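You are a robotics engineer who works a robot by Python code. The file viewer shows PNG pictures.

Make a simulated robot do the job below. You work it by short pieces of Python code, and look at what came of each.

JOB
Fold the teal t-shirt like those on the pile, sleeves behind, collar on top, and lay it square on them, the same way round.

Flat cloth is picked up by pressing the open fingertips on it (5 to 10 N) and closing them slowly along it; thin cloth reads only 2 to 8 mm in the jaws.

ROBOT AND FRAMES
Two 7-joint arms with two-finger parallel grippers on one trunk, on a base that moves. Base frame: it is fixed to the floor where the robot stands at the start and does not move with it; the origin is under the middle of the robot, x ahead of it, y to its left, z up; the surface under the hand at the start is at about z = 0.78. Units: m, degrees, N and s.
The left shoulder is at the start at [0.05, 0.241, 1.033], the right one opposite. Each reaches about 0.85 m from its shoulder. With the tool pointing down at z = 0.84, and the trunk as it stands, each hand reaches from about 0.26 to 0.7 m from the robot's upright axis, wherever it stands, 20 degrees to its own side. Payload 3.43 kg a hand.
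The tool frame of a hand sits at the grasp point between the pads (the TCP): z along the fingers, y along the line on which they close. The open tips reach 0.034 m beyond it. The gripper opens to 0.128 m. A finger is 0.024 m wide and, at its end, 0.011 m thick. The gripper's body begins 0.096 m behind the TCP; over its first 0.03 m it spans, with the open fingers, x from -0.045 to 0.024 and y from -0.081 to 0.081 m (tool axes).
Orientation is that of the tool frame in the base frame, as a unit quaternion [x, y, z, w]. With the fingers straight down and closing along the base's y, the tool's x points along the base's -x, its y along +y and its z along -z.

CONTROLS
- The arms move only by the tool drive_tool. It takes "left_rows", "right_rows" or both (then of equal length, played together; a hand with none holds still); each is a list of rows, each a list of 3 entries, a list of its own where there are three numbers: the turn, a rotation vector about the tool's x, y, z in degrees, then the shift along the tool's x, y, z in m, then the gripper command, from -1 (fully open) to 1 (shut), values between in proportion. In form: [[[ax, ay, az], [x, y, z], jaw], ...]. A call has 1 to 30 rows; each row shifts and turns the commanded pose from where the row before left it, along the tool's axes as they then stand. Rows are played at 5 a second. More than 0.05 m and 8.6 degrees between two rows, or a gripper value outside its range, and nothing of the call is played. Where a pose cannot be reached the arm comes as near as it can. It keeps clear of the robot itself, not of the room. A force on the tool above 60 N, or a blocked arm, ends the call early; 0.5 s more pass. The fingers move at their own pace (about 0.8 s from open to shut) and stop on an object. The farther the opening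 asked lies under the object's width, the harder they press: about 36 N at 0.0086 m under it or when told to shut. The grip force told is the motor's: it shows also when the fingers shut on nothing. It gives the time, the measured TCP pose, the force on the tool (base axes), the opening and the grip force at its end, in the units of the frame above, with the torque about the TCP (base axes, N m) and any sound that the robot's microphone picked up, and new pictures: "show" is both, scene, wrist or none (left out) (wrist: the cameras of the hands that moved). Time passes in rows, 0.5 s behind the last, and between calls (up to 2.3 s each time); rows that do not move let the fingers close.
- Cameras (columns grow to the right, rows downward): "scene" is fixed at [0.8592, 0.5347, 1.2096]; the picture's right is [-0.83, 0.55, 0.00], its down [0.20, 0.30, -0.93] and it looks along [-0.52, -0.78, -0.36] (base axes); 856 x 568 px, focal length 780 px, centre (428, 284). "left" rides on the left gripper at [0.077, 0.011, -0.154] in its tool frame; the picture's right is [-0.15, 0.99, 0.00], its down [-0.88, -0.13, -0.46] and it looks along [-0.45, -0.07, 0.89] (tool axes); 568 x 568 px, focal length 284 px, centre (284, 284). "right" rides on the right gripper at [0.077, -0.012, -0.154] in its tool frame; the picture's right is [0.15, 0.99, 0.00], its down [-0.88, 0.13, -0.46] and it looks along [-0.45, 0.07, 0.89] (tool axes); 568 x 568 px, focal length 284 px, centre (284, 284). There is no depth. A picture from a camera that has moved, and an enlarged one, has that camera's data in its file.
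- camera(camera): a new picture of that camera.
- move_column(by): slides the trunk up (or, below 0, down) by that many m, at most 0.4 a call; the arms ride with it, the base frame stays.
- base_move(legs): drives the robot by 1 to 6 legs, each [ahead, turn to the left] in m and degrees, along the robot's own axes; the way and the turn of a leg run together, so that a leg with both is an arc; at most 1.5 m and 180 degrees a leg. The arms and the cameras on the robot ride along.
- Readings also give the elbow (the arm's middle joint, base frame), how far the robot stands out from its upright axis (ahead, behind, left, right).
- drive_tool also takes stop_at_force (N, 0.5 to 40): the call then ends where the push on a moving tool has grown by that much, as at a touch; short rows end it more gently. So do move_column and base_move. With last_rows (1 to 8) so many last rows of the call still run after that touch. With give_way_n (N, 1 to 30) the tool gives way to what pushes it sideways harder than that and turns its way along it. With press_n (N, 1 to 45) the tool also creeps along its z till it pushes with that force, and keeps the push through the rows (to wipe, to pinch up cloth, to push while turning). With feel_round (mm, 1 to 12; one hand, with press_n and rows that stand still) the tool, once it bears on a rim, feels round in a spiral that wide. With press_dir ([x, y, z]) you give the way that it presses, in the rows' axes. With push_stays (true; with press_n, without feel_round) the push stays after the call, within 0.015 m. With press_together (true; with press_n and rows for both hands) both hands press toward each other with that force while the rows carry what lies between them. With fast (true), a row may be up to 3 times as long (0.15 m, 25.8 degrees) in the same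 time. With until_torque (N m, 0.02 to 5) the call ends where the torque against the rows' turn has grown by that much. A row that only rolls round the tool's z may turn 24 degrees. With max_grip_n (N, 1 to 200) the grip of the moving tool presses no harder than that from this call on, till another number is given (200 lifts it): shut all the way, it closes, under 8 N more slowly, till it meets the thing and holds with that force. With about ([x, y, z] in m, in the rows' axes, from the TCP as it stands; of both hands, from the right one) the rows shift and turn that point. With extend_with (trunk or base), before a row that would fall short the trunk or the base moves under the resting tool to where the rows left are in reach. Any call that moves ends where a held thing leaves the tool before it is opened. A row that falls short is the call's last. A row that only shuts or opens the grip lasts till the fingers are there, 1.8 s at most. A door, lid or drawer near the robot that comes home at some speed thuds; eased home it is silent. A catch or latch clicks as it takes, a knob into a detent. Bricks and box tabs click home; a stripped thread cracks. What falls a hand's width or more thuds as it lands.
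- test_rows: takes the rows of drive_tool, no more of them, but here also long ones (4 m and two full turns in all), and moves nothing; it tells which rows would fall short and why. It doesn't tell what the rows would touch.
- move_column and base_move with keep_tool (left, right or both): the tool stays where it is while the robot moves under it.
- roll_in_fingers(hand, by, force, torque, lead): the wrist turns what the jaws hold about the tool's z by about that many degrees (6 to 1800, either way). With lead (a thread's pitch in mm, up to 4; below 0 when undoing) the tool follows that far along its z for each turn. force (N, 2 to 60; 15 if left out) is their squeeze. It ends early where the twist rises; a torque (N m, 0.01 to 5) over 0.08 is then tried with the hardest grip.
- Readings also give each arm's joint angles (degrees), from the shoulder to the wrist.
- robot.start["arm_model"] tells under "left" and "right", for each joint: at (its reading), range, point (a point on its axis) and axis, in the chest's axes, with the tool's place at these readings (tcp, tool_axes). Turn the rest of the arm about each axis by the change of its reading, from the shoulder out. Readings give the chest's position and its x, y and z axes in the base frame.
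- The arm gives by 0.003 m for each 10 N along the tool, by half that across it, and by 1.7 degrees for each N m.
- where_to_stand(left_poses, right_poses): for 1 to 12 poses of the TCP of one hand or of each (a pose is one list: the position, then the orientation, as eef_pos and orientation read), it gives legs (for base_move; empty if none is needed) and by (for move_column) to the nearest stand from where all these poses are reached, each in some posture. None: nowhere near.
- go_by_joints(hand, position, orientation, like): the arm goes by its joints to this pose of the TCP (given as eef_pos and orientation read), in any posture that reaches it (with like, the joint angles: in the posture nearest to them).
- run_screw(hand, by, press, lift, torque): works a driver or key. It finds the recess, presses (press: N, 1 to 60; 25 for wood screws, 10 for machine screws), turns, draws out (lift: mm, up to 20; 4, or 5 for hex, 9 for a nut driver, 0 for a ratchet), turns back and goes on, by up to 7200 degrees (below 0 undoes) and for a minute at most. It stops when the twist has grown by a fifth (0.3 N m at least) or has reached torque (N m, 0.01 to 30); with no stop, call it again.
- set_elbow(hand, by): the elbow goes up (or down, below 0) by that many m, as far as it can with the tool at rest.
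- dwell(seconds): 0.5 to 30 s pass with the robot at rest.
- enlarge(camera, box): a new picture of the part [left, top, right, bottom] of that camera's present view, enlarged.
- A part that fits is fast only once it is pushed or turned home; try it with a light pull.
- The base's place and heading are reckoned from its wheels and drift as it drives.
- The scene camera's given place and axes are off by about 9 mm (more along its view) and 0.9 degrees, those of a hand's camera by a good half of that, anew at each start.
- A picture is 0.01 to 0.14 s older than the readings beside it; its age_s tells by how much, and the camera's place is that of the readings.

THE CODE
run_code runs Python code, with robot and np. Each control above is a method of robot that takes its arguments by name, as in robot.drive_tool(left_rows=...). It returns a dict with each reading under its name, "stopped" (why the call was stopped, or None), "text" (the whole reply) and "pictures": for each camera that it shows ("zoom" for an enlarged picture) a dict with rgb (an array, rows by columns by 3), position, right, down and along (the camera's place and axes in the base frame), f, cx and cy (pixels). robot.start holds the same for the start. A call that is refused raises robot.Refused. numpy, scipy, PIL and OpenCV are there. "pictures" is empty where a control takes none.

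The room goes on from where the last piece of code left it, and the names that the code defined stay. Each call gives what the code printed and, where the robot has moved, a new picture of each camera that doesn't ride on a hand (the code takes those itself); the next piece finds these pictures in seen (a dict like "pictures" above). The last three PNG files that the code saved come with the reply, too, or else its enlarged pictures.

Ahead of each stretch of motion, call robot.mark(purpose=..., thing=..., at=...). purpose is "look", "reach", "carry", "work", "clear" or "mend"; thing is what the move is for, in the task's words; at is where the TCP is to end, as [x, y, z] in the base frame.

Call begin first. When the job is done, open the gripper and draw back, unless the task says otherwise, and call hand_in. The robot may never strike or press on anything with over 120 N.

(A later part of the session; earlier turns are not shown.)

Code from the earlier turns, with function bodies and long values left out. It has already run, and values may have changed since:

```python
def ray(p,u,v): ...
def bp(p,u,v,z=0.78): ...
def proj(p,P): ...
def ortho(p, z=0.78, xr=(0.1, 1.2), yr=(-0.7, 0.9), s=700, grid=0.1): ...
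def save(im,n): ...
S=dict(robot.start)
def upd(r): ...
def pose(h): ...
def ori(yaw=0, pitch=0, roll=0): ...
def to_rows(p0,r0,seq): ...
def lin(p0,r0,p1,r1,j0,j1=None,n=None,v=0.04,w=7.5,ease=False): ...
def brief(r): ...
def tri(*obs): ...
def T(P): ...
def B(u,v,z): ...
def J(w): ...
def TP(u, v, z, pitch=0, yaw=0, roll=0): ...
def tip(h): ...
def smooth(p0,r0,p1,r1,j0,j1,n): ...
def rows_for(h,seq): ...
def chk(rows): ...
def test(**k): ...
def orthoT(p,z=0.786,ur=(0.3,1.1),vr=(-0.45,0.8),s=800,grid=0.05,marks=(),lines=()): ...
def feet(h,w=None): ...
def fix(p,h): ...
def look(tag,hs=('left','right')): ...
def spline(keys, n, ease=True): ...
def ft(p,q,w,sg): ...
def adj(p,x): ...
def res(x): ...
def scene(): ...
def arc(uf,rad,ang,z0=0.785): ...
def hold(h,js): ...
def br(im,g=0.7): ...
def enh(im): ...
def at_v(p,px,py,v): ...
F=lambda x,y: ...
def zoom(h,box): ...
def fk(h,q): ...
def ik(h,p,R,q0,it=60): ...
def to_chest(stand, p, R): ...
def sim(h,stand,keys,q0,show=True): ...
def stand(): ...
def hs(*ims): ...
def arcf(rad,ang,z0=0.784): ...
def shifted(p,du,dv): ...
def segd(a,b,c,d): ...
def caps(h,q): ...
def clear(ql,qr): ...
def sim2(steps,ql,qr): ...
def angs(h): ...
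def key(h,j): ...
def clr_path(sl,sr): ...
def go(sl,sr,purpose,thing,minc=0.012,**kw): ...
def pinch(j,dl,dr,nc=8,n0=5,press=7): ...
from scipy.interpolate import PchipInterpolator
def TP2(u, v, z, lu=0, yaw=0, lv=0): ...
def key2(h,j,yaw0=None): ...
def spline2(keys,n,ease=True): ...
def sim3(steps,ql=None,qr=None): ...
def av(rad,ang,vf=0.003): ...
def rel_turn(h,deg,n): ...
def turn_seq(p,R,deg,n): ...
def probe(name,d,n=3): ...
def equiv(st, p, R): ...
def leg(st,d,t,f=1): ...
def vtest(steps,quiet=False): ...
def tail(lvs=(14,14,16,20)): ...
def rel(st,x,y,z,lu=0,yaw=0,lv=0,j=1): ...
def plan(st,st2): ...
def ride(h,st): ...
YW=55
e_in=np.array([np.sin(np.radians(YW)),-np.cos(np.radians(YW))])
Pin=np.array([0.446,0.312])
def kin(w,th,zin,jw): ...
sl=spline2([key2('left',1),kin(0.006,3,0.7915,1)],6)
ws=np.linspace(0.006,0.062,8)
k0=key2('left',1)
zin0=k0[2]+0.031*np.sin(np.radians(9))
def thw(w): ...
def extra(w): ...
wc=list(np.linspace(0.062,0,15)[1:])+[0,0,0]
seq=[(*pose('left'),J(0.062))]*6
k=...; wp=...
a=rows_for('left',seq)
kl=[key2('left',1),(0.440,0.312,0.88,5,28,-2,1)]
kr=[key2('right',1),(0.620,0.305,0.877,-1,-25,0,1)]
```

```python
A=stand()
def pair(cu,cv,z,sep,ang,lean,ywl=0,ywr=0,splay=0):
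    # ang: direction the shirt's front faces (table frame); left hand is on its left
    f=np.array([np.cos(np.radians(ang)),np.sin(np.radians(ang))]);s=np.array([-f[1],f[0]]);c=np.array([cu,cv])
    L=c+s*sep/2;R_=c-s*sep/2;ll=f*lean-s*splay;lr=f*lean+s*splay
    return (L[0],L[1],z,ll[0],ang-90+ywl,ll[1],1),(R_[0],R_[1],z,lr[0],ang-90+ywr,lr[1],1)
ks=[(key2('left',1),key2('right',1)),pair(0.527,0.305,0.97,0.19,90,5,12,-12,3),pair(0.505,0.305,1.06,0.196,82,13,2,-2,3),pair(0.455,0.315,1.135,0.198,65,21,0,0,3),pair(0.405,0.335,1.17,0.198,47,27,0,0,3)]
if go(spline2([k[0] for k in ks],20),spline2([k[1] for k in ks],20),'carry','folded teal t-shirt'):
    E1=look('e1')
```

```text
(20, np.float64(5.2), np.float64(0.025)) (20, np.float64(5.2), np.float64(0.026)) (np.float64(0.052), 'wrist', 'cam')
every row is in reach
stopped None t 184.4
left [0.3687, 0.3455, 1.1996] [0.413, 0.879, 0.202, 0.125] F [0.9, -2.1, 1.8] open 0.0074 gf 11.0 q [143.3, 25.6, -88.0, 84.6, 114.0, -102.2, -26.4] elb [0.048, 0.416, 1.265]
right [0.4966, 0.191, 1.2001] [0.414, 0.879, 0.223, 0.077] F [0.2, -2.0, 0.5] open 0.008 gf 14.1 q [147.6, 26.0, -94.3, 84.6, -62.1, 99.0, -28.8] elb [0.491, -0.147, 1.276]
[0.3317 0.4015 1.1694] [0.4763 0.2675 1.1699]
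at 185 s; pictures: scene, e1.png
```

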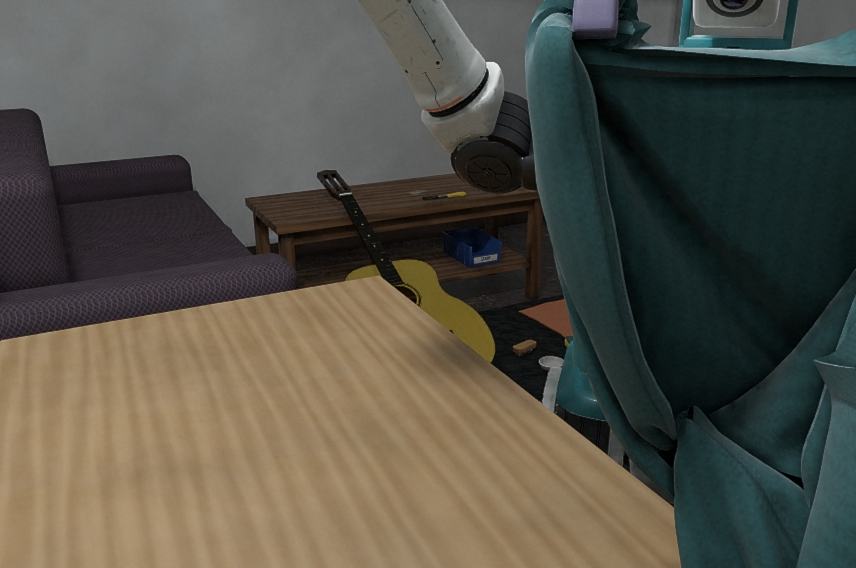

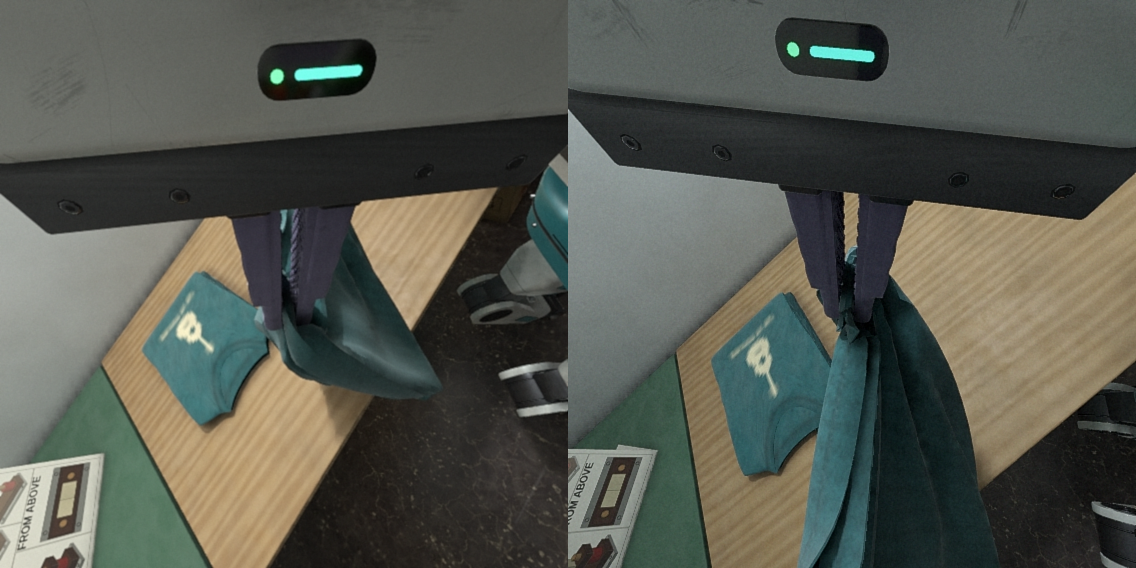

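```python
z=zoom('scene',[456,0,856,568]);save(enh(br(z['rgb'],0.6)),'z.png')
zl=zoom('left',[100,120,360,380]);zr=zoom('right',[100,0,400,300])
save(enh(br(np.hstack([zl['rgb'][::-1,::-1],zr['rgb'][::-1,::-1]]))),'e1z.png')
```

```text
at 185 s; pictures: z.png, e1z.png
```

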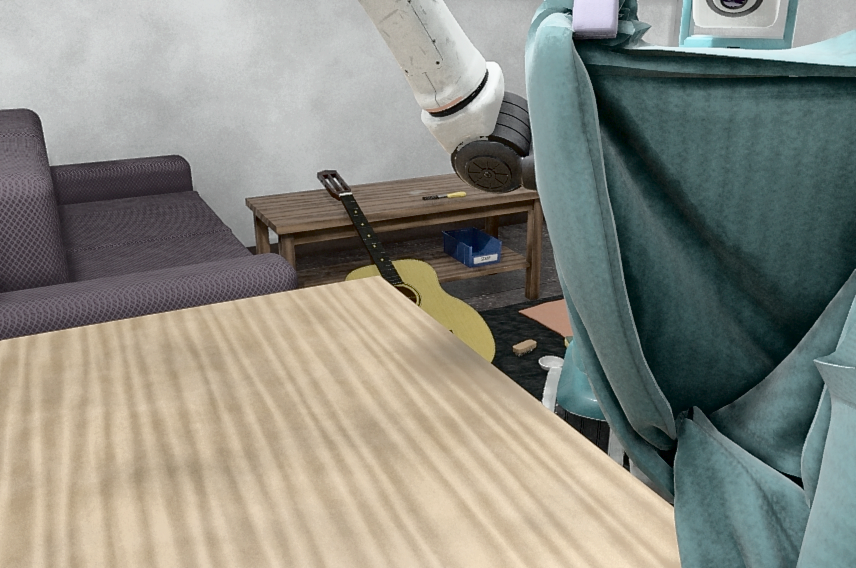

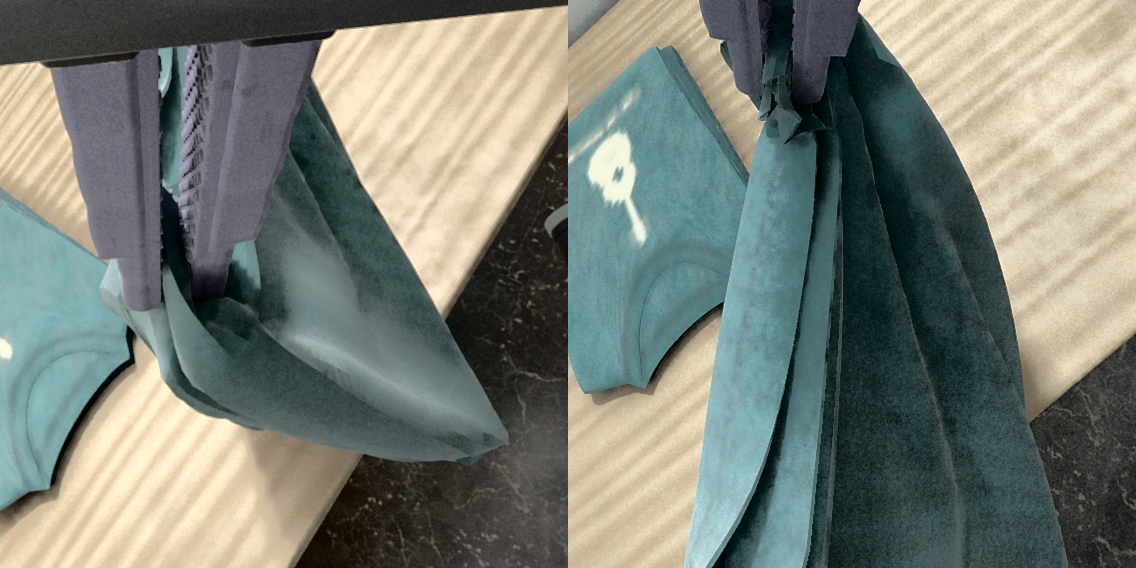

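```python
A=stand();print(A)
def mod(k,**d):
    k=list(k)
    for n,x in d.items():k[['u','v','z','lu','yaw','lv','j'].index(n)]=x
    return tuple(k)
def layplan(E):
    p0=(ride('left',E),ride('right',E))
    a=pair(0.55,0.03,1.15,0.198,-25,20);b=pair(0.545,0.01,1.125,0.198,-58,10);c=pair(0.54,0.015,1.09,0.198,-90,0);d=pair(0.54,0.12,1.0,0.198,-90,0);e=pair(0.54,0.22,0.9,0.198,-90,0);f=pair(0.54,0.295,0.825,0.198,-90,0)
    return [p0,(mod(a[0],lu=25,lv=-8),mod(a[1],lu=18,lv=3)),(mod(b[0],lu=22,lv=-10),mod(b[1],lu=10,lv=12)),(mod(c[0],lu=18,lv=-10),mod(c[1],lu=3,lv=20)),(mod(d[0],lu=8,lv=-15),mod(d[1],lu=2,lv=14)),(mod(e[0],lu=2,lv=-25),mod(e[1],lu=2,lv=14)),(mod(f[0],lu=0,lv=-35),mod(f[1],lu=3,lv=22))]
for tn in(-41,-45):
    E=leg(A,0,tn);P_=[(E,*x) for x in layplan(E)];_=sim3(P_);vtest(P_)
```

```text
(np.float64(0.1029), np.float64(0.0137), 47.2, np.float64(1.0339))
[0.1, 0.01, 6.2] L [0.53 0.16 1.17] 0.000 [ 143   26  -88   85  114 -102  -26] R 0.000 [148  26 -94  85 -62  99 -29] 0.06 ('wrist', 'cam')
[0.1, 0.01, 6.2] L [0.59 0.12 1.15] 0.000 [134  20 -85  74 111 -97 -62] R 0.000 [151  28 -99  87 -52 103   3] 0.071 ('wrist', 'cam')
[0.1, 0.01, 6.2] L [0.63 0.06 1.12] 0.000 [128   9 -84  61 108 -96 -96] R 0.000 [ 154   33 -102   95  -40   94   39] 0.076 ('rail', 'cam')
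[0.1, 0.01, 6.2] L [0.64 0.02 1.09] 0.000 [ 124    0  -83   53  106  -96 -128] R 0.000 [ 154   31 -108  100  -31   79   71] 0.029 ('rail', 'cam')
[0.1, 0.01, 6.2] L [0.64 0.12 1.  ] 0.000 [ 112   20  -83   67  109  -94 -134] R 0.000 [ 147   10 -110   96  -33   68   77] 0.043 ('rail', 'cam')
[0.1, 0.01, 6.2] L [0.64 0.22 0.9 ] 0.000 [  98   37  -82   71  113  -89 -149] R 0.000 [ 138  -10 -114   87  -37   55   82] 0.067 ('rail', 'cam')
[0.1, 0.01, 6.2] L [0.64 0.3  0.82] 0.000 [  87   44  -81   61  119  -88 -169] R 0.000 [ 130  -20 -119   82  -42   39   86] 0.104 ('fore', 'rail')
(np.float64(0.029), 'rail', 'cam') every row is in reach
[0.1, 0.01, 2.2] L [0.54 0.13 1.17] 0.000 [ 143   26  -88   85  114 -102  -26] R 0.000 [148  26 -94  85 -62  99 -29] 0.06 ('wrist', 'cam')
[0.1, 0.01, 2.2] L [0.59 0.12 1.15] 0.000 [135  25 -86  78 110 -98 -59] R 0.000 [149  24 -98  84 -52 101   0] 0.071 ('wrist', 'cam')
[0.1, 0.01, 2.2] L [0.63 0.06 1.12] 0.000 [129  15 -85  66 108 -97 -93] R 0.000 [ 152   30 -101   93  -40   93   36] 0.076 ('rail', 'cam')
[0.1, 0.01, 2.2] L [0.64 0.02 1.09] 0.000 [ 124    6  -84   59  106  -96 -125] R 0.000 [ 152   27 -107   97  -30   79   68] 0.029 ('rail', 'cam')
[0.1, 0.01, 2.2] L [0.64 0.12 1.  ] 0.000 [ 113   26  -84   73  109  -94 -131] R 0.000 [ 146    6 -109   93  -33   68   74] 0.043 ('rail', 'cam')
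[0.1, 0.01, 2.2] L [0.64 0.22 0.9 ] 0.000 [  98   44  -83   76  113  -89 -147] R 0.000 [ 137  -14 -113   83  -36   56   79] 0.067 ('rail', 'cam')
[0.1, 0.01, 2.2] L [0.64 0.3  0.82] 0.000 [  87   52  -82   67  120  -87 -167] R 0.000 [ 127  -23 -116   79  -44   42   85] 0.105 ('rail', 'cam')
(np.float64(0.029), 'rail', 'cam') right hand would fall short: row 7 (row 7: the arm would meet the robot's body; short by 0.045 m and 4.0 degrees; another posture of th
at 185 s; pictures: scene
```

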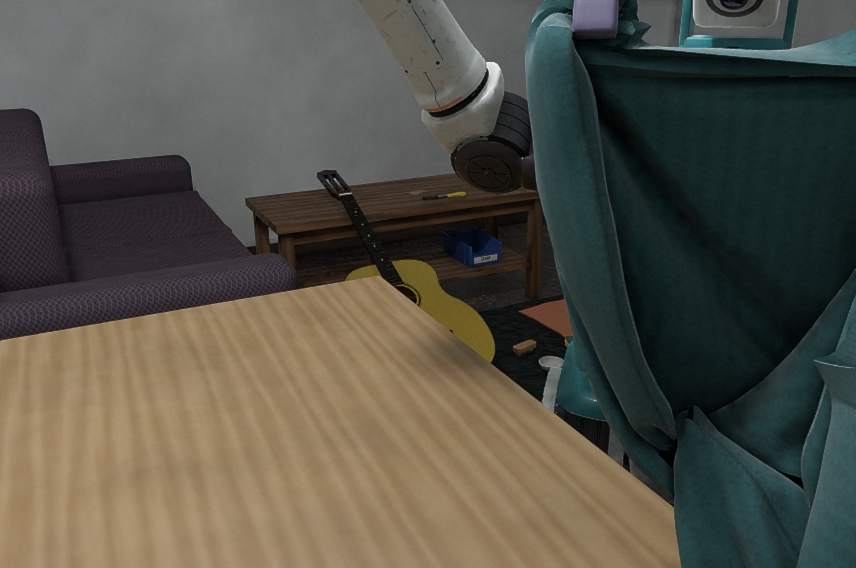

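```python
robot.mark(purpose='mend',thing='teal t-shirt whose far shoulder slipped: lay it back on the table',at=TP2(0.64,0.295,0.825)[0].tolist())
r=upd(robot.base_move(legs=[[0.0,-39]]));print(stand(),np.round(key2('left',1),3),np.round(key2('right',1),3),S['left_opening'],S['right_opening'])
s=scene();save(enh(br(s['rgb'],0.65)),'s.png');E2=look('e2')
```

```text
(np.float64(0.1029), np.float64(0.0137), 7.6, np.float64(1.0339)) [  0.526   0.168   1.169  27.136 -82.15    0.71    1.   ] [ 5.5200e-01 -2.8000e-02  1.1700e+00  2.6553e+01 -8.2734e+01  6.4340e+00
  1.0000e+00] 0.0074 0.0079
at 190 s; pictures: scene, s.png, e2.png
```

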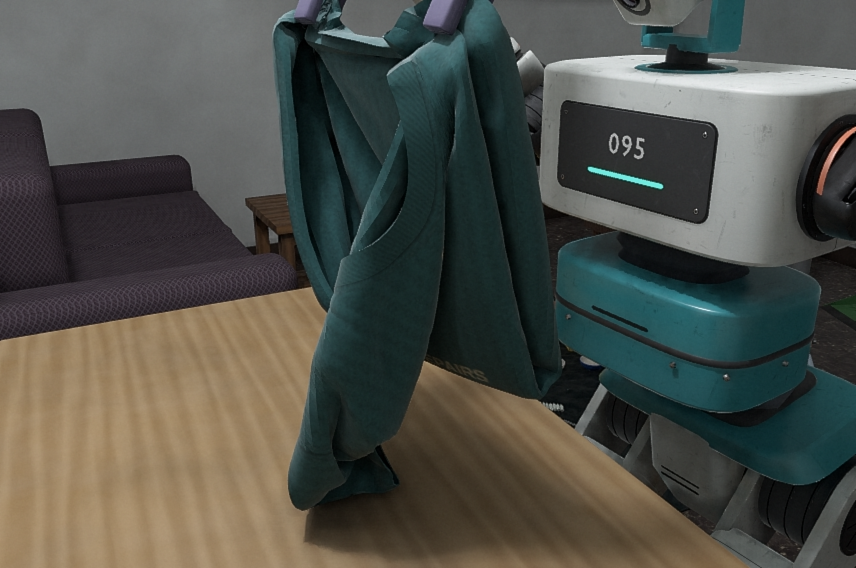

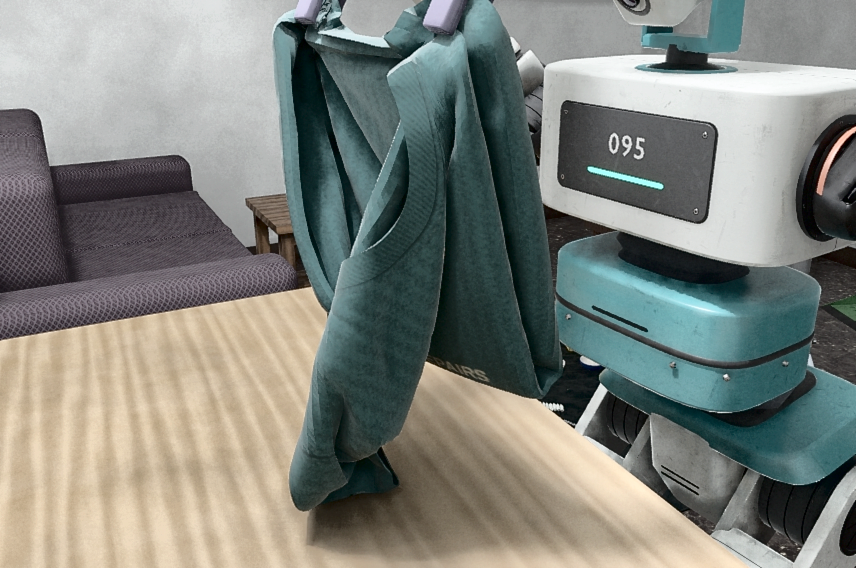

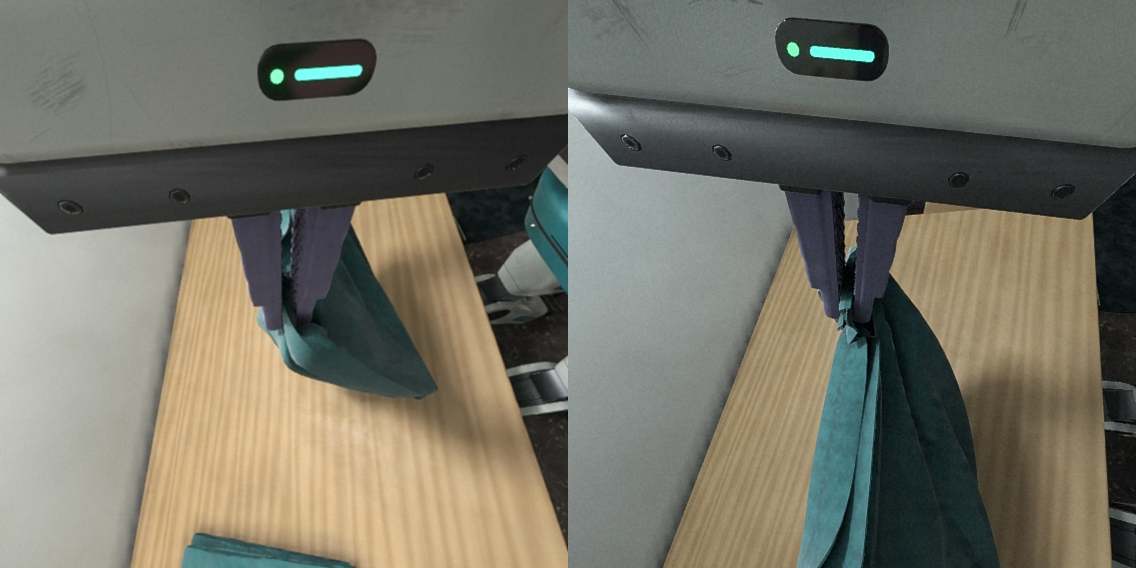

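```python
E=stand()
a=pair(0.545,0.04,1.165,0.198,-25,20);b=pair(0.54,0.015,1.15,0.198,-58,10);c=pair(0.54,0.015,1.11,0.198,-90,0);d=pair(0.54,0.14,1.025,0.2,-90,0);e=pair(0.54,0.24,0.92,0.202,-90,0);f=pair(0.54,0.297,0.815,0.204,-90,0)
ks=[(key2('left',1),key2('right',1)),(mod(a[0],lu=27,lv=-8),mod(a[1],lu=19,lv=3)),(mod(b[0],lu=25,lv=-10),mod(b[1],lu=12,lv=12)),(mod(c[0],lu=21,lv=-10),mod(c[1],lu=6,lv=21)),(mod(d[0],lu=10,lv=-14),mod(d[1],lu=2,lv=15)),(mod(e[0],lu=3,lv=-22),mod(e[1],lu=2,lv=15)),(mod(f[0],lu=0,lv=-30,yaw=-175),mod(f[1],lu=3,lv=22))]
if go(spline2([k[0] for k in ks],30),spline2([k[1] for k in ks],30),'mend','teal t-shirt whose far shoulder slipped: lay it back on the table'):
    E3=look('e3')
```

```text
(30, np.float64(10.3), np.float64(0.047)) (30, np.float64(11.2), np.float64(0.043)) (np.float64(0.03), 'rail', 'cam')
every row is in reach
Traceback (most recent call last):
  File "code78", line 4, in <module>
    if go(spline2([k[0] for k in ks],30),spline2([k[1] for k in ks],30),'mend','teal t-shirt whose far shoulder slipped: lay it back on the table'):
       ~~^^^^^^^^^^^^^^^^^^^^^^^^^^^^^^^^^^^^^^^^^^^^^^^^^^^^^^^^^^^^^^^^^^^^^^^^^^^^^^^^^^^^^^^^^^^^^^^^^^^^^^^^^^^^^^^^^^^^^^^^^^^^^^^^^^^^^^^^^^
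  File "code43", line 10, in go
    r=upd(robot.drive_tool(left_rows=a,right_rows=b,**kw));brief(r);print(tip('left').round(4),tip('right').round(4));return True
          ~~~~~~~~~~~~~~~~^^^^^^^^^^^^^^^^^^^^^^^^^^^^^^^
Refused: row 11 steps farther than a row can; nothing moved
at 190 s; pictures: scene
```

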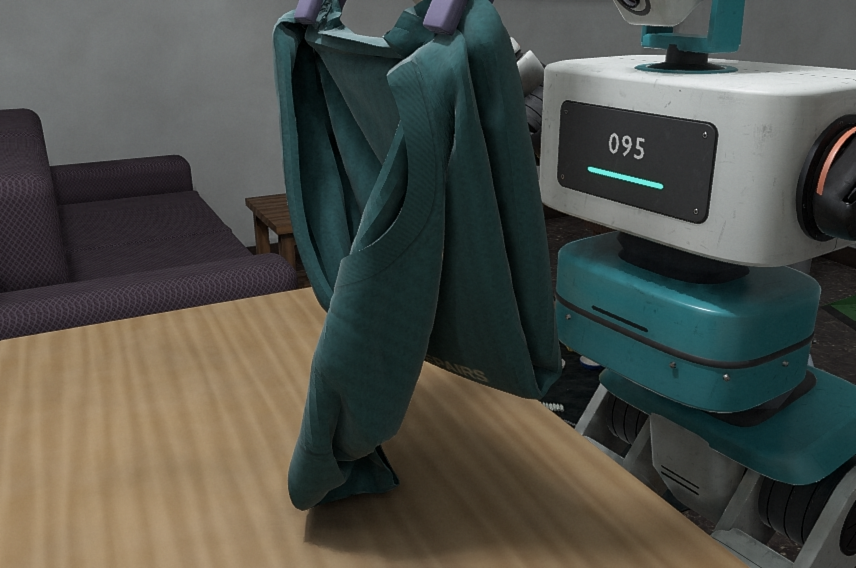

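```python
SL=spline2([k[0] for k in ks],44);SR=spline2([k[1] for k in ks],44)
if go(SL[:22],SR[:22],'mend','teal t-shirt whose far shoulder slipped: lay it back on the table'):
    save(enh(br(scene()['rgb'],0.65)),'s.png')
    if go(SL[22:],SR[22:],'mend','teal t-shirt whose far shoulder slipped: lay it back on the table'):
        E3=look('e3')
```

```text
(22, np.float64(7.0), np.float64(0.013)) (22, np.float64(7.7), np.float64(0.015)) (np.float64(0.035), 'rail', 'cam')
every row is in reach
stopped None t 194.4
left [0.6236, -0.0624, 1.1409] [0.977, -0.065, 0.178, 0.1] F [-0.8, -0.5, 3.4] open 0.0074 gf 10.7 q [125.6, -1.3, -81.7, 51.7, 104.9, -95.3, -128.8] elb [0.404, 0.214, 1.217]
right [0.4338, -0.0553, 1.1409] [0.98, -0.065, 0.063, -0.177] F [-0.6, -5.1, 0.4] open 0.0074 gf 12.4 q [151.3, 33.8, -100.6, 100.2, -36.5, 83.2, 76.6] elb [0.286, -0.398, 1.268]
[0.6386 0.0148 1.1097] [0.4407 0.0146 1.1093]
(22, np.float64(2.3), np.float64(0.032)) (22, np.float64(1.7), np.float64(0.029)) (np.float64(0.03), 'rail', 'cam')
every row is in reach
stopped None t 200.2
left [0.6764, 0.2276, 0.8464] [0.966, -0.023, -0.029, 0.255] F [-0.4, -0.6, 3.9] open 0.0074 gf 11.0 q [88.3, 40.0, -82.9, 59.8, 114.9, -88.2, -162.4] elb [0.404, 0.425, 1.029]
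right [0.47, 0.2247, 0.8472] [0.979, -0.063, 0.041, -0.188] F [-0.3, -4.7, 1.4] open 0.0074 gf 12.4 q [119.1, -15.4, -111.2, 84.0, -63.2, 45.8, 98.3] elb [0.414, -0.141, 1.171]
[0.6403 0.2982 0.8169] [0.438  0.2976 0.8157]
at 200 s; pictures: scene, s.png, e3.png
```

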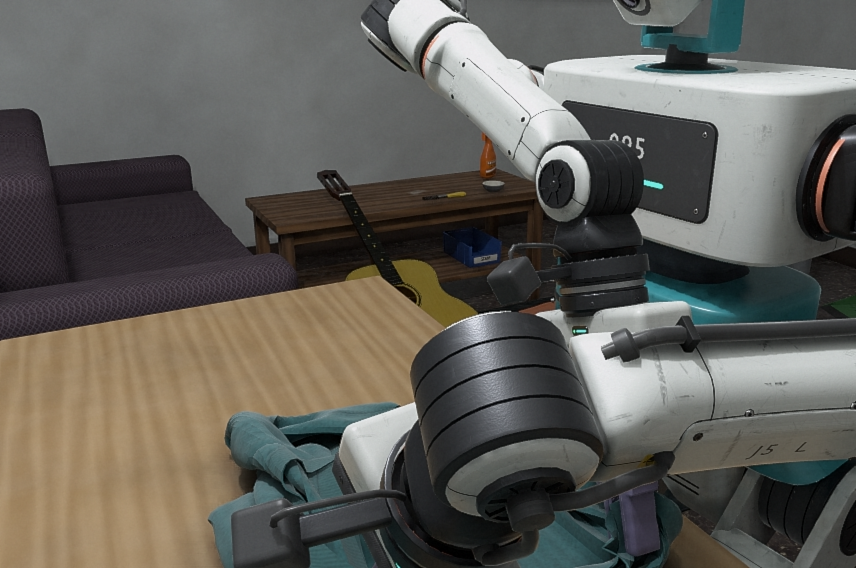

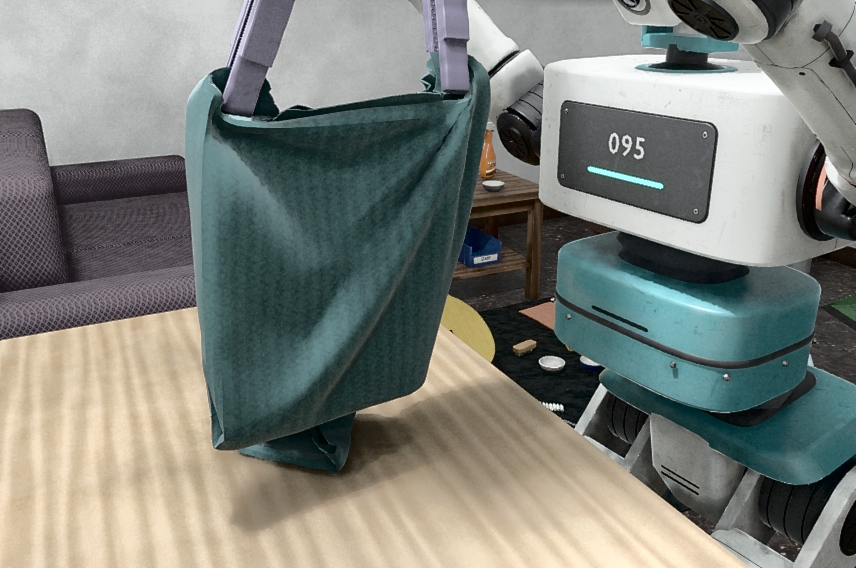

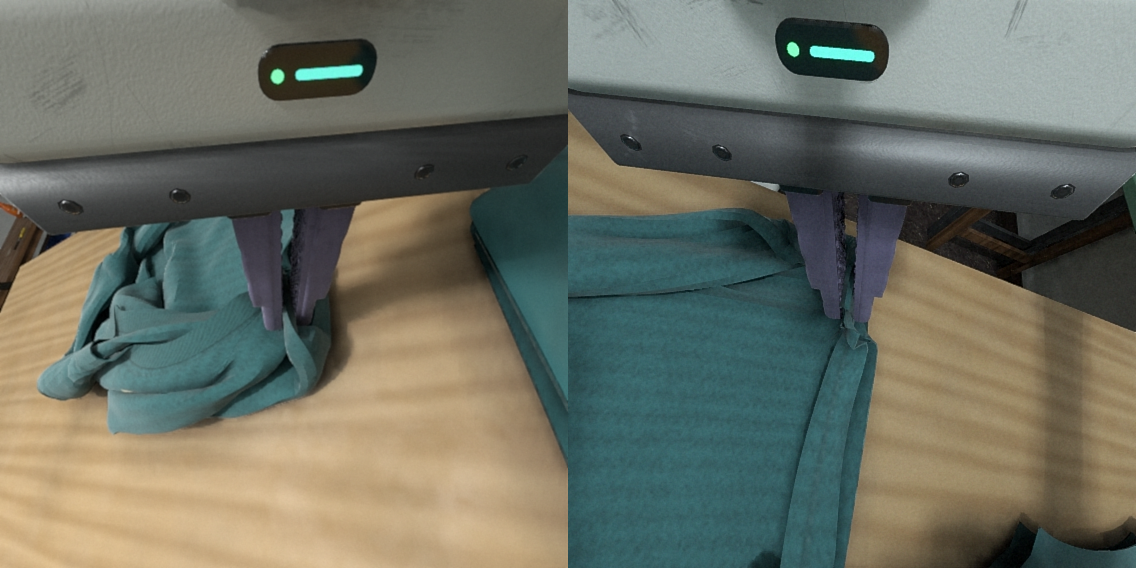

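```python
j=J(0.035)
k1,k2=key2('left',j,-175),key2('right',j,-180)
sl=hold('left',[j,j,j])+spline2([k1,(0.645,0.325,0.86,1,-165,-22,j),(0.65,0.27,0.95,6,-110,-8,j),(0.65,0.2,0.97,8,-60,0,j)],20)
sr=hold('right',[j,j,j])+spline2([k2,(0.435,0.31,0.86,3,-170,26,j),(0.43,0.15,0.96,2,-130,16,j),(0.47,-0.1,0.99,3,-80,5,j)],20)
if go(sl,sr,'clear','teal t-shirt'):
    E4=look('e4')
    i1=orthoT(E4['left'],z=0.795,ur=(0.3,0.8),vr=(-0.15,0.45),s=950);i2=orthoT(E4['right'],z=0.795,ur=(0.3,0.8),vr=(-0.15,0.45),s=950);save(enh(hs(i1,i2)),'o.png')
    z=zoom('scene',[170,330,690,568]);save(enh(br(z['rgb'],0.7)),'z.png')
```

```text
(23, np.float64(12.7), np.float64(0.025)) (23, np.float64(9.2), np.float64(0.043)) (np.float64(0.084), 'upper', 'rail')
every row is in reach
Traceback (most recent call last):
  File "code80", line 5, in <module>
    if go(sl,sr,'clear','teal t-shirt'):
       ~~^^^^^^^^^^^^^^^^^^^^^^^^^^^^^^
  File "code43", line 10, in go
    r=upd(robot.drive_tool(left_rows=a,right_rows=b,**kw));brief(r);print(tip('left').round(4),tip('right').round(4));return True
          ~~~~~~~~~~~~~~~~^^^^^^^^^^^^^^^^^^^^^^^^^^^^^^^
Refused: row 12 steps farther than a row can; nothing moved
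at 200 s; pictures: scene
```

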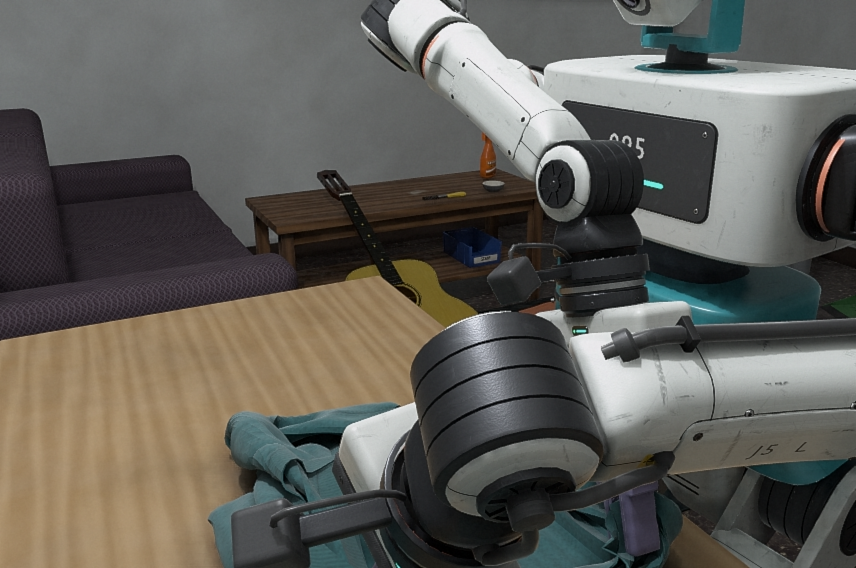

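```python
def paced(kl,kr,v=0.032,w=7.0):
    Ks=[np.array(k,float) for k in(kl,kr) if k is not None];fs=[PchipInterpolator(np.linspace(0,1,len(K)),K) for K in Ks]
    ts=np.linspace(0,1,121);c=np.zeros(120)
    for f in fs:
        P=[TP2(*f(t)[:6]) for t in ts]
        c=np.maximum(c,[max(np.linalg.norm(P[i+1][0]-P[i][0])/v,np.degrees((P[i][1].inv()*P[i+1][1]).magnitude())/w) for i in range(120)])
    s=np.concatenate([[0],np.cumsum(c+1e-6)]);n=max(2,int(np.ceil(s[-1]+1)))
    wts=np.ones(n)
    if n>2:wts[0]=wts[-1]=0.5
    tt=np.interp(np.cumsum(wts)/wts.sum()*s[-1],s,ts)
    o=[[(*TP2(*f(t)[:6]),float(np.clip(f(t)[6],-1,1))) for t in tt] for f in fs]
    return o if len(o)==2 else o[0]
sl,sr=paced([k1,(0.645,0.325,0.86,1,-165,-22,j),(0.65,0.27,0.95,6,-120,-8,j),(0.65,0.2,0.97,8,-70,0,j)],[k2,(0.435,0.31,0.86,3,-170,26,j),(0.43,0.15,0.96,2,-130,16,j),(0.47,-0.1,0.99,3,-80,5,j)],v=0.04,w=8)
if go(hold('left',[j,j,j])+sl,hold('right',[j,j,j])+sr,'clear','teal t-shirt'):
    E4=look('e4')
    i1=orthoT(E4['left'],z=0.795,ur=(0.3,0.8),vr=(-0.15,0.45),s=950);i2=orthoT(E4['right'],z=0.795,ur=(0.3,0.8),vr=(-0.15,0.45),s=950);save(enh(hs(i1,i2)),'o.png')
    z=zoom('scene',[170,330,690,568]);save(enh(br(z['rgb'],0.7)),'z.png')
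```

```text
(19, np.float64(7.5), np.float64(0.027)) (19, np.float64(7.5), np.float64(0.038)) (np.float64(0.084), 'upper', 'rail')
every row is in reach
stopped None t 205.1
left [0.6678, 0.1131, 1.0027] [0.625, 0.778, 0.033, 0.057] F [-0.1, 0.3, 1.5] open 0.0346 gf 0.1 q [116.1, 18.1, -96.2, 64.2, 106.8, -96.5, -31.2] elb [0.425, 0.319, 1.165]
right [0.4506, -0.1654, 1.0229] [0.692, 0.72, 0.051, -0.01] F [-0.8, -1.4, 1.4] open 0.0346 gf 0.2 q [123.1, 46.9, -83.9, 114.2, -57.4, 101.1, -19.0] elb [0.342, -0.454, 1.16]
[0.6514 0.2003 0.969 ] [ 0.47   -0.1012  0.9891]
at 205 s; pictures: scene, e4.png, o.png, z.png
```

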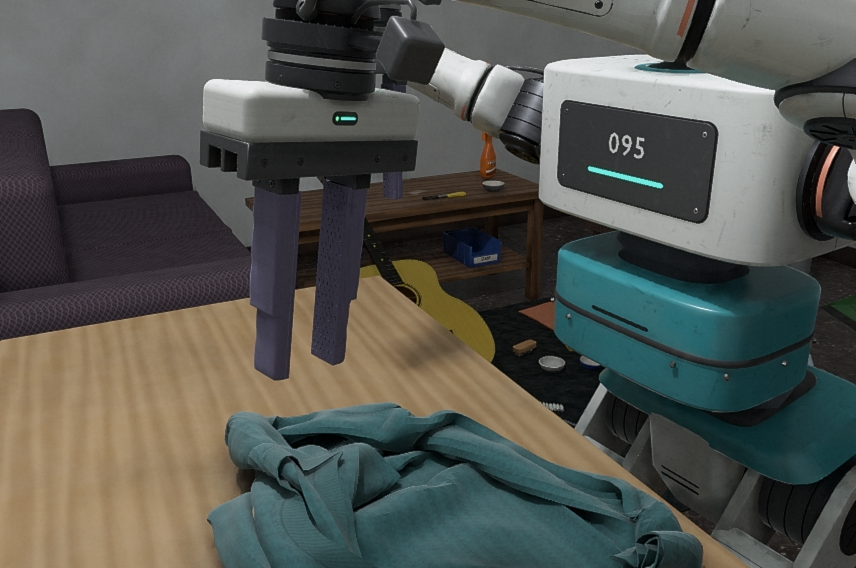

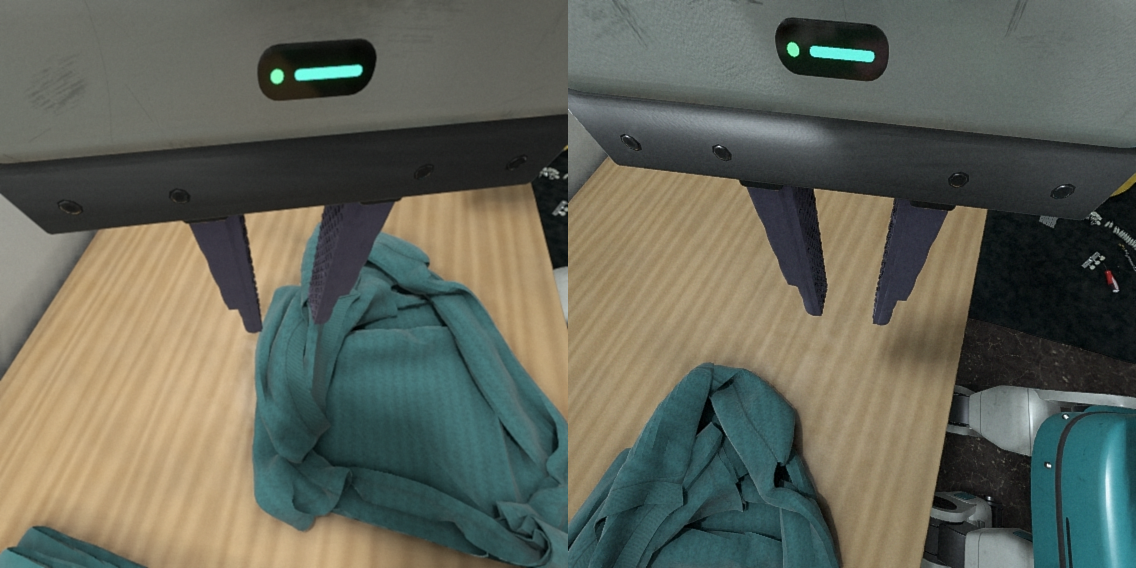

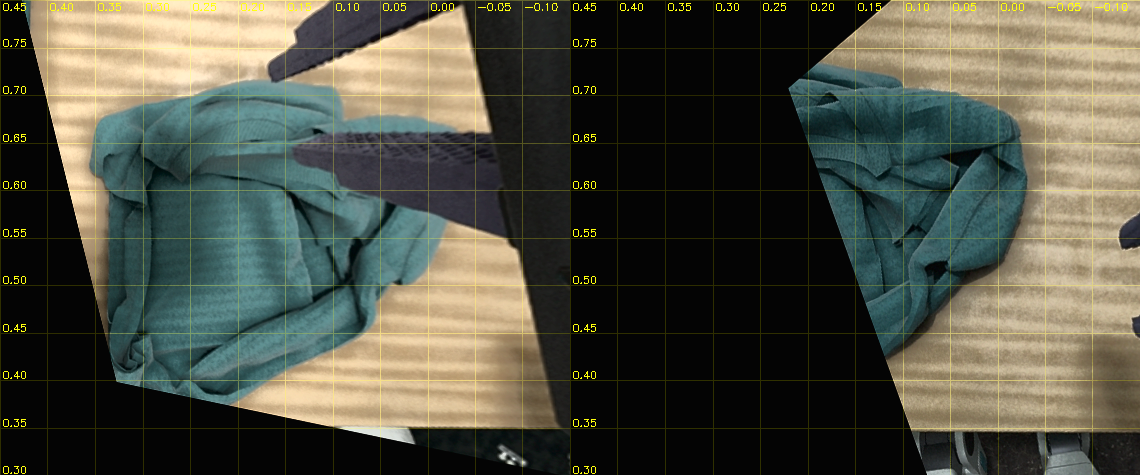

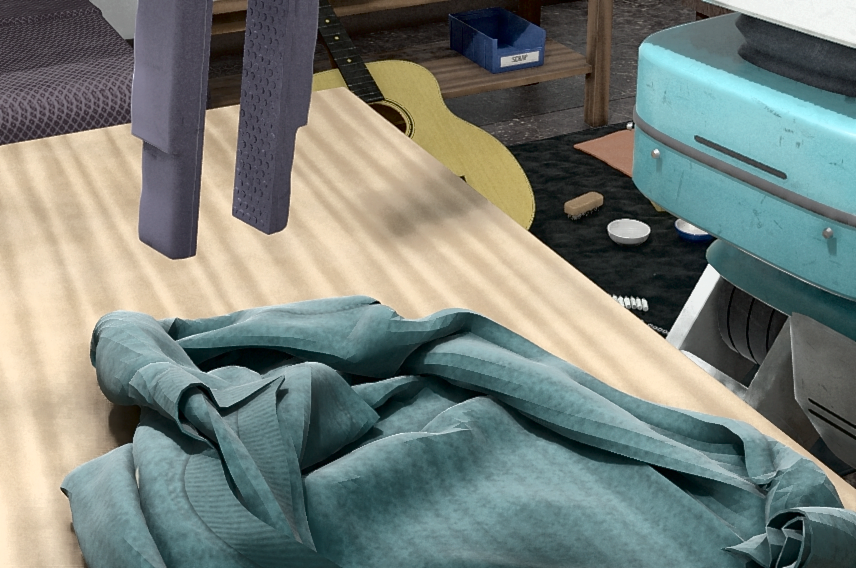

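```python
zl=zoom('left',[130,30,330,330]);zr=zoom('right',[330,0,568,238]);zs=zoom('scene',[190,388,460,568])
save(enh(br(hs(zl['rgb'][::-1,::-1],zr['rgb'][::-1,::-1]))),'z.png');save(enh(br(zs['rgb'])),'z2.png')
```

```text
at 205 s; pictures: z.png, z2.png
```

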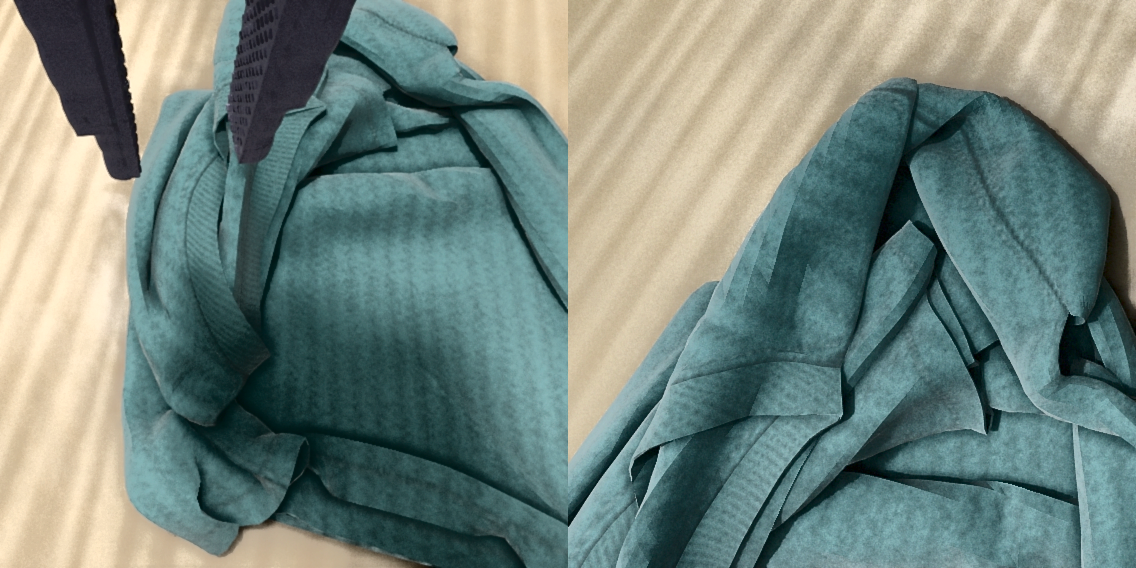

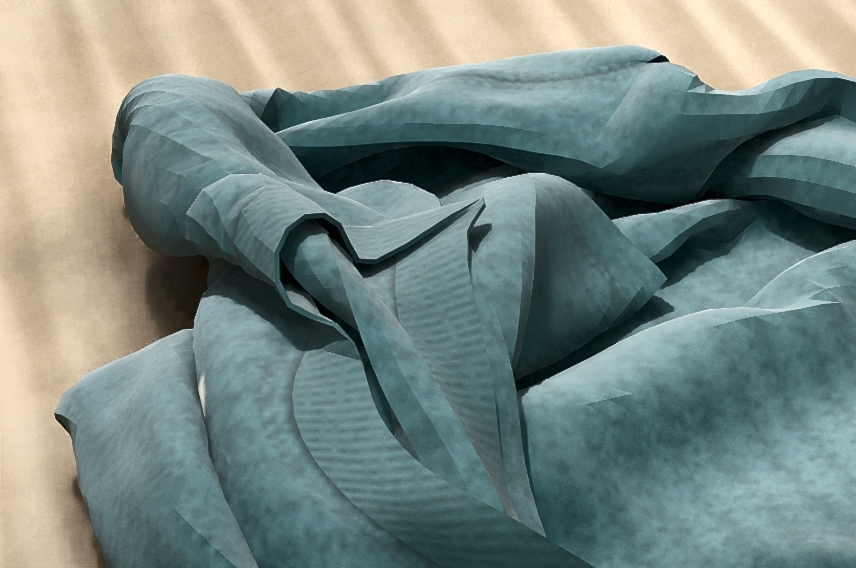

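```python
X,e=tri((zl,*F(327,110)),(zr,*F(274,418)));print('F tip',T(X).round(3),e,proj(zs,X)[0])
X,e=tri((zl,*F(327,110)),(zs,485,202));print('F tip',T(X).round(3),e)
X,e=tri((zr,*F(274,418)),(zs,485,202));print('F tip',T(X).round(3),e)
X,e=tri((zr,*F(418,432)),(zs,665,278));print('N sl low',T(X).round(3),e)
X,e=tri((zl,*F(396,150)),(zs,665,278));print('N sl low',T(X).round(3),e)
for z in(0.79,0.8,0.81,0.82,0.83): print(z,'N tip',T(bp(zl,*F(270,355),z)).round(3),'N sh',T(bp(zl,*F(212,425),z)).round(3),proj(zs,bp(zl,*F(270,355),z))[0].round())
X,e=tri((zr,*F(349,82)),(zs,160,78));print('F knob',T(X).round(3),e)
```

```text
F tip [0.594 0.112 0.834] [array([3.1, 2.3]), array([-3.2, -4.6])] [474.84570938 205.74544007]
F tip [0.592 0.114 0.836] [array([-0.1, -0. ]), array([-0.3,  0.1])]
F tip [0.593 0.111 0.835] [array([-3.5, -4.4]), array([-8.9, -1.5])]
N sl low [0.542 0.111 0.795] [array([-3.5, -4.9]), array([-9.7, -0.4])]
N sl low [0.543 0.12  0.801] [array([0.1, 0.1]), array([0.1, 0.2])]
0.79 N tip [0.609 0.259 0.79 ] N sh [0.637 0.301 0.79 ] [652. 732.]
0.8 N tip [0.609 0.259 0.8  ] N sh [0.636 0.3   0.8  ] [652. 697.]
0.81 N tip [0.609 0.26  0.81 ] N sh [0.636 0.3   0.81 ] [652. 662.]
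0.82 N tip [0.61 0.26 0.82] N sh [0.635 0.299 0.82 ] [651. 626.]
0.83 N tip [0.61  0.261 0.83 ] N sh [0.634 0.298 0.83 ] [651. 590.]
F knob [ 0.645 -0.025  0.815] [array([0.8, 0.7]), array([1.7, 0.9])]
at 205 s; pictures: none, as the robot has not moved
```

```python
A=stand()
def unfold_keys():
    return [((0.617,0.262,0.86,5,-90,-12,1),(0.60,0.112,0.87,12,-90,24,1)),((0.617,0.262,0.805,5,-90,-12,1),(0.60,0.112,0.822,12,-90,24,1)),
    ((0.62,0.2,0.95,8,-100,-12,1),(0.56,0.065,0.96,12,-100,20,1)),((0.62,0.08,1.07,10,-125,-12,1),(0.505,-0.01,1.07,14,-125,14,1)),
    ((0.615,-0.08,1.07,8,-150,-14,1),(0.47,-0.11,1.07,16,-150,6,1)),((0.615,-0.24,0.98,5,-160,-20,1),(0.465,-0.24,0.98,16,-160,4,1)),((0.615,-0.365,0.81,3,-160,-32,1),(0.465,-0.365,0.81,16,-160,0,1))]
for hd in(-18,-24,-30):
    E=leg(A,0,hd-A[2]);P_=[(E,ride('left',E),ride('right',E))]+[(E,*x) for x in unfold_keys()]
    if hd==-24:_=sim3(P_)
    vtest(P_)
```

```text
(np.float64(0.044), 'wrist', 'cam') every row is in reach
[0.1, 0.01, -24.0] L [ 0.67 -0.11  0.97] 0.000 [116  18 -96  64 107 -97 -31] R 0.000 [123  47 -84 114 -57 101 -19] 0.203 ('rail', 'cam')
[0.1, 0.01, -24.0] L [0.62 0.26 0.86] 0.000 [117  94 -99 112 101 -96 -46] R 0.000 [101 -19 -89  59 -75  67 -36] 0.11 ('fing', 'fing')
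[0.1, 0.01, -24.0] L [0.62 0.26 0.8 ] 0.000 [ 113   97 -104  114   97  -87  -48] R 0.000 [ 97 -19 -93  61 -78  62 -35] 0.11 ('fing', 'fing')
[0.1, 0.01, -24.0] L [0.62 0.2  0.95] 0.000 [ 123   81  -92  110  107 -102  -43] R 0.000 [113 -11 -84  69 -70  76 -21] 0.106 ('fing', 'fing')
[0.1, 0.01, -24.0] L [0.62 0.08 1.07] 0.000 [ 129   54  -86   93  112 -108  -55] R 0.000 [126   0 -79  75 -61  89   4] 0.068 ('wrist', 'cam')
[0.1, 0.01, -24.0] L [ 0.62 -0.08  1.07] 0.000 [ 124   30  -85   78  111 -101  -72] R 0.000 [131  15 -83  89 -59  92  27] 0.044 ('wrist', 'cam')
[0.1, 0.01, -24.0] L [ 0.62 -0.24  0.98] 0.000 [112  11 -87  64 105 -85 -80] R 0.000 [123  36 -91 106 -68  86  28] 0.053 ('wrist', 'cam')
[0.1, 0.01, -24.0] L [ 0.62 -0.36  0.81] 0.000 [ 91   0 -92  54  96 -58 -83] R 0.000 [ 107   53 -104  113  -90   72   17] 0.075 ('wrist', 'cam')
(np.float64(0.044), 'wrist', 'cam') right hand would fall short: row 2, 3 (row 2: the arm would meet the robot's body; short by 0.012 m and 1.0 degrees; another posture of
(np.float64(0.044), 'wrist', 'cam') right hand would fall short: row 2, 3, 4 (row 2: the arm would meet the robot's body; short by 0.058 m and 4.0 degrees; another posture
at 205 s; pictures: scene
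```

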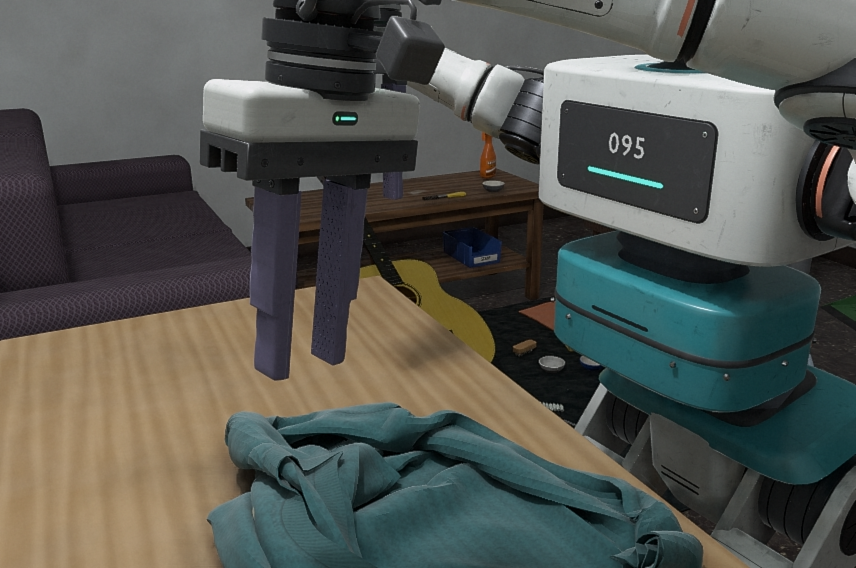

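```python
robot.mark(purpose='mend',thing='bunched teal t-shirt: take it by the collar tips',at=TP2(0.617,0.262,0.81)[0].tolist())
r=upd(robot.base_move(legs=[[0.0,-24.5]],keep_tool='both'));print(r['text'][-30:],stand())
j=J(0.04)
sl,sr=paced([key2('left',J(0.035)),(0.619,0.270,0.865,3,-90,-12,j)],[key2('right',J(0.035)),(0.545,0.0,0.94,6,-86,16,j),(0.603,0.097,0.865,10,-90,25,j)])
if go(sl,sr,'mend','bunched teal t-shirt: take it by the collar tips'):
    zl2=zoom('left',[184,130,384,330]);zr2=zoom('right',[184,130,384,330])
    save(enh(br(hs(zl2['rgb'][::-1,::-1],zr2['rgb'][::-1,::-1]))),'z.png')
```

```text
.0001], [0.0001, 0.0001, 1.0]] (np.float64(0.1029), np.float64(0.0137), -17.2, np.float64(1.0346))
(10, np.float64(2.5), np.float64(0.015)) (10, np.float64(3.0), np.float64(0.029)) (np.float64(0.133), 'fing', 'fing')
every row is in reach
stopped None t 212.0
left [0.6483, 0.1934, 0.8981] [0.747, 0.656, -0.063, 0.087] F [-1.6, -0.8, 2.1] open 0.0406 gf 0.0 q [113.9, 81.5, -99.2, 104.2, 104.3, -93.2, -48.3] elb [0.434, 0.447, 1.058]
right [0.603, 0.003, 0.8954] [0.733, 0.64, 0.218, -0.078] F [-1.0, -2.4, 1.6] open 0.0385 gf 0.0 q [99.2, -8.1, -88.5, 67.1, -76.7, 67.4, -32.4] elb [0.346, -0.309, 1.084]
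[0.6187 0.2704 0.8649] [0.6029 0.097  0.865 ]
at 212 s; pictures: scene, z.png
```

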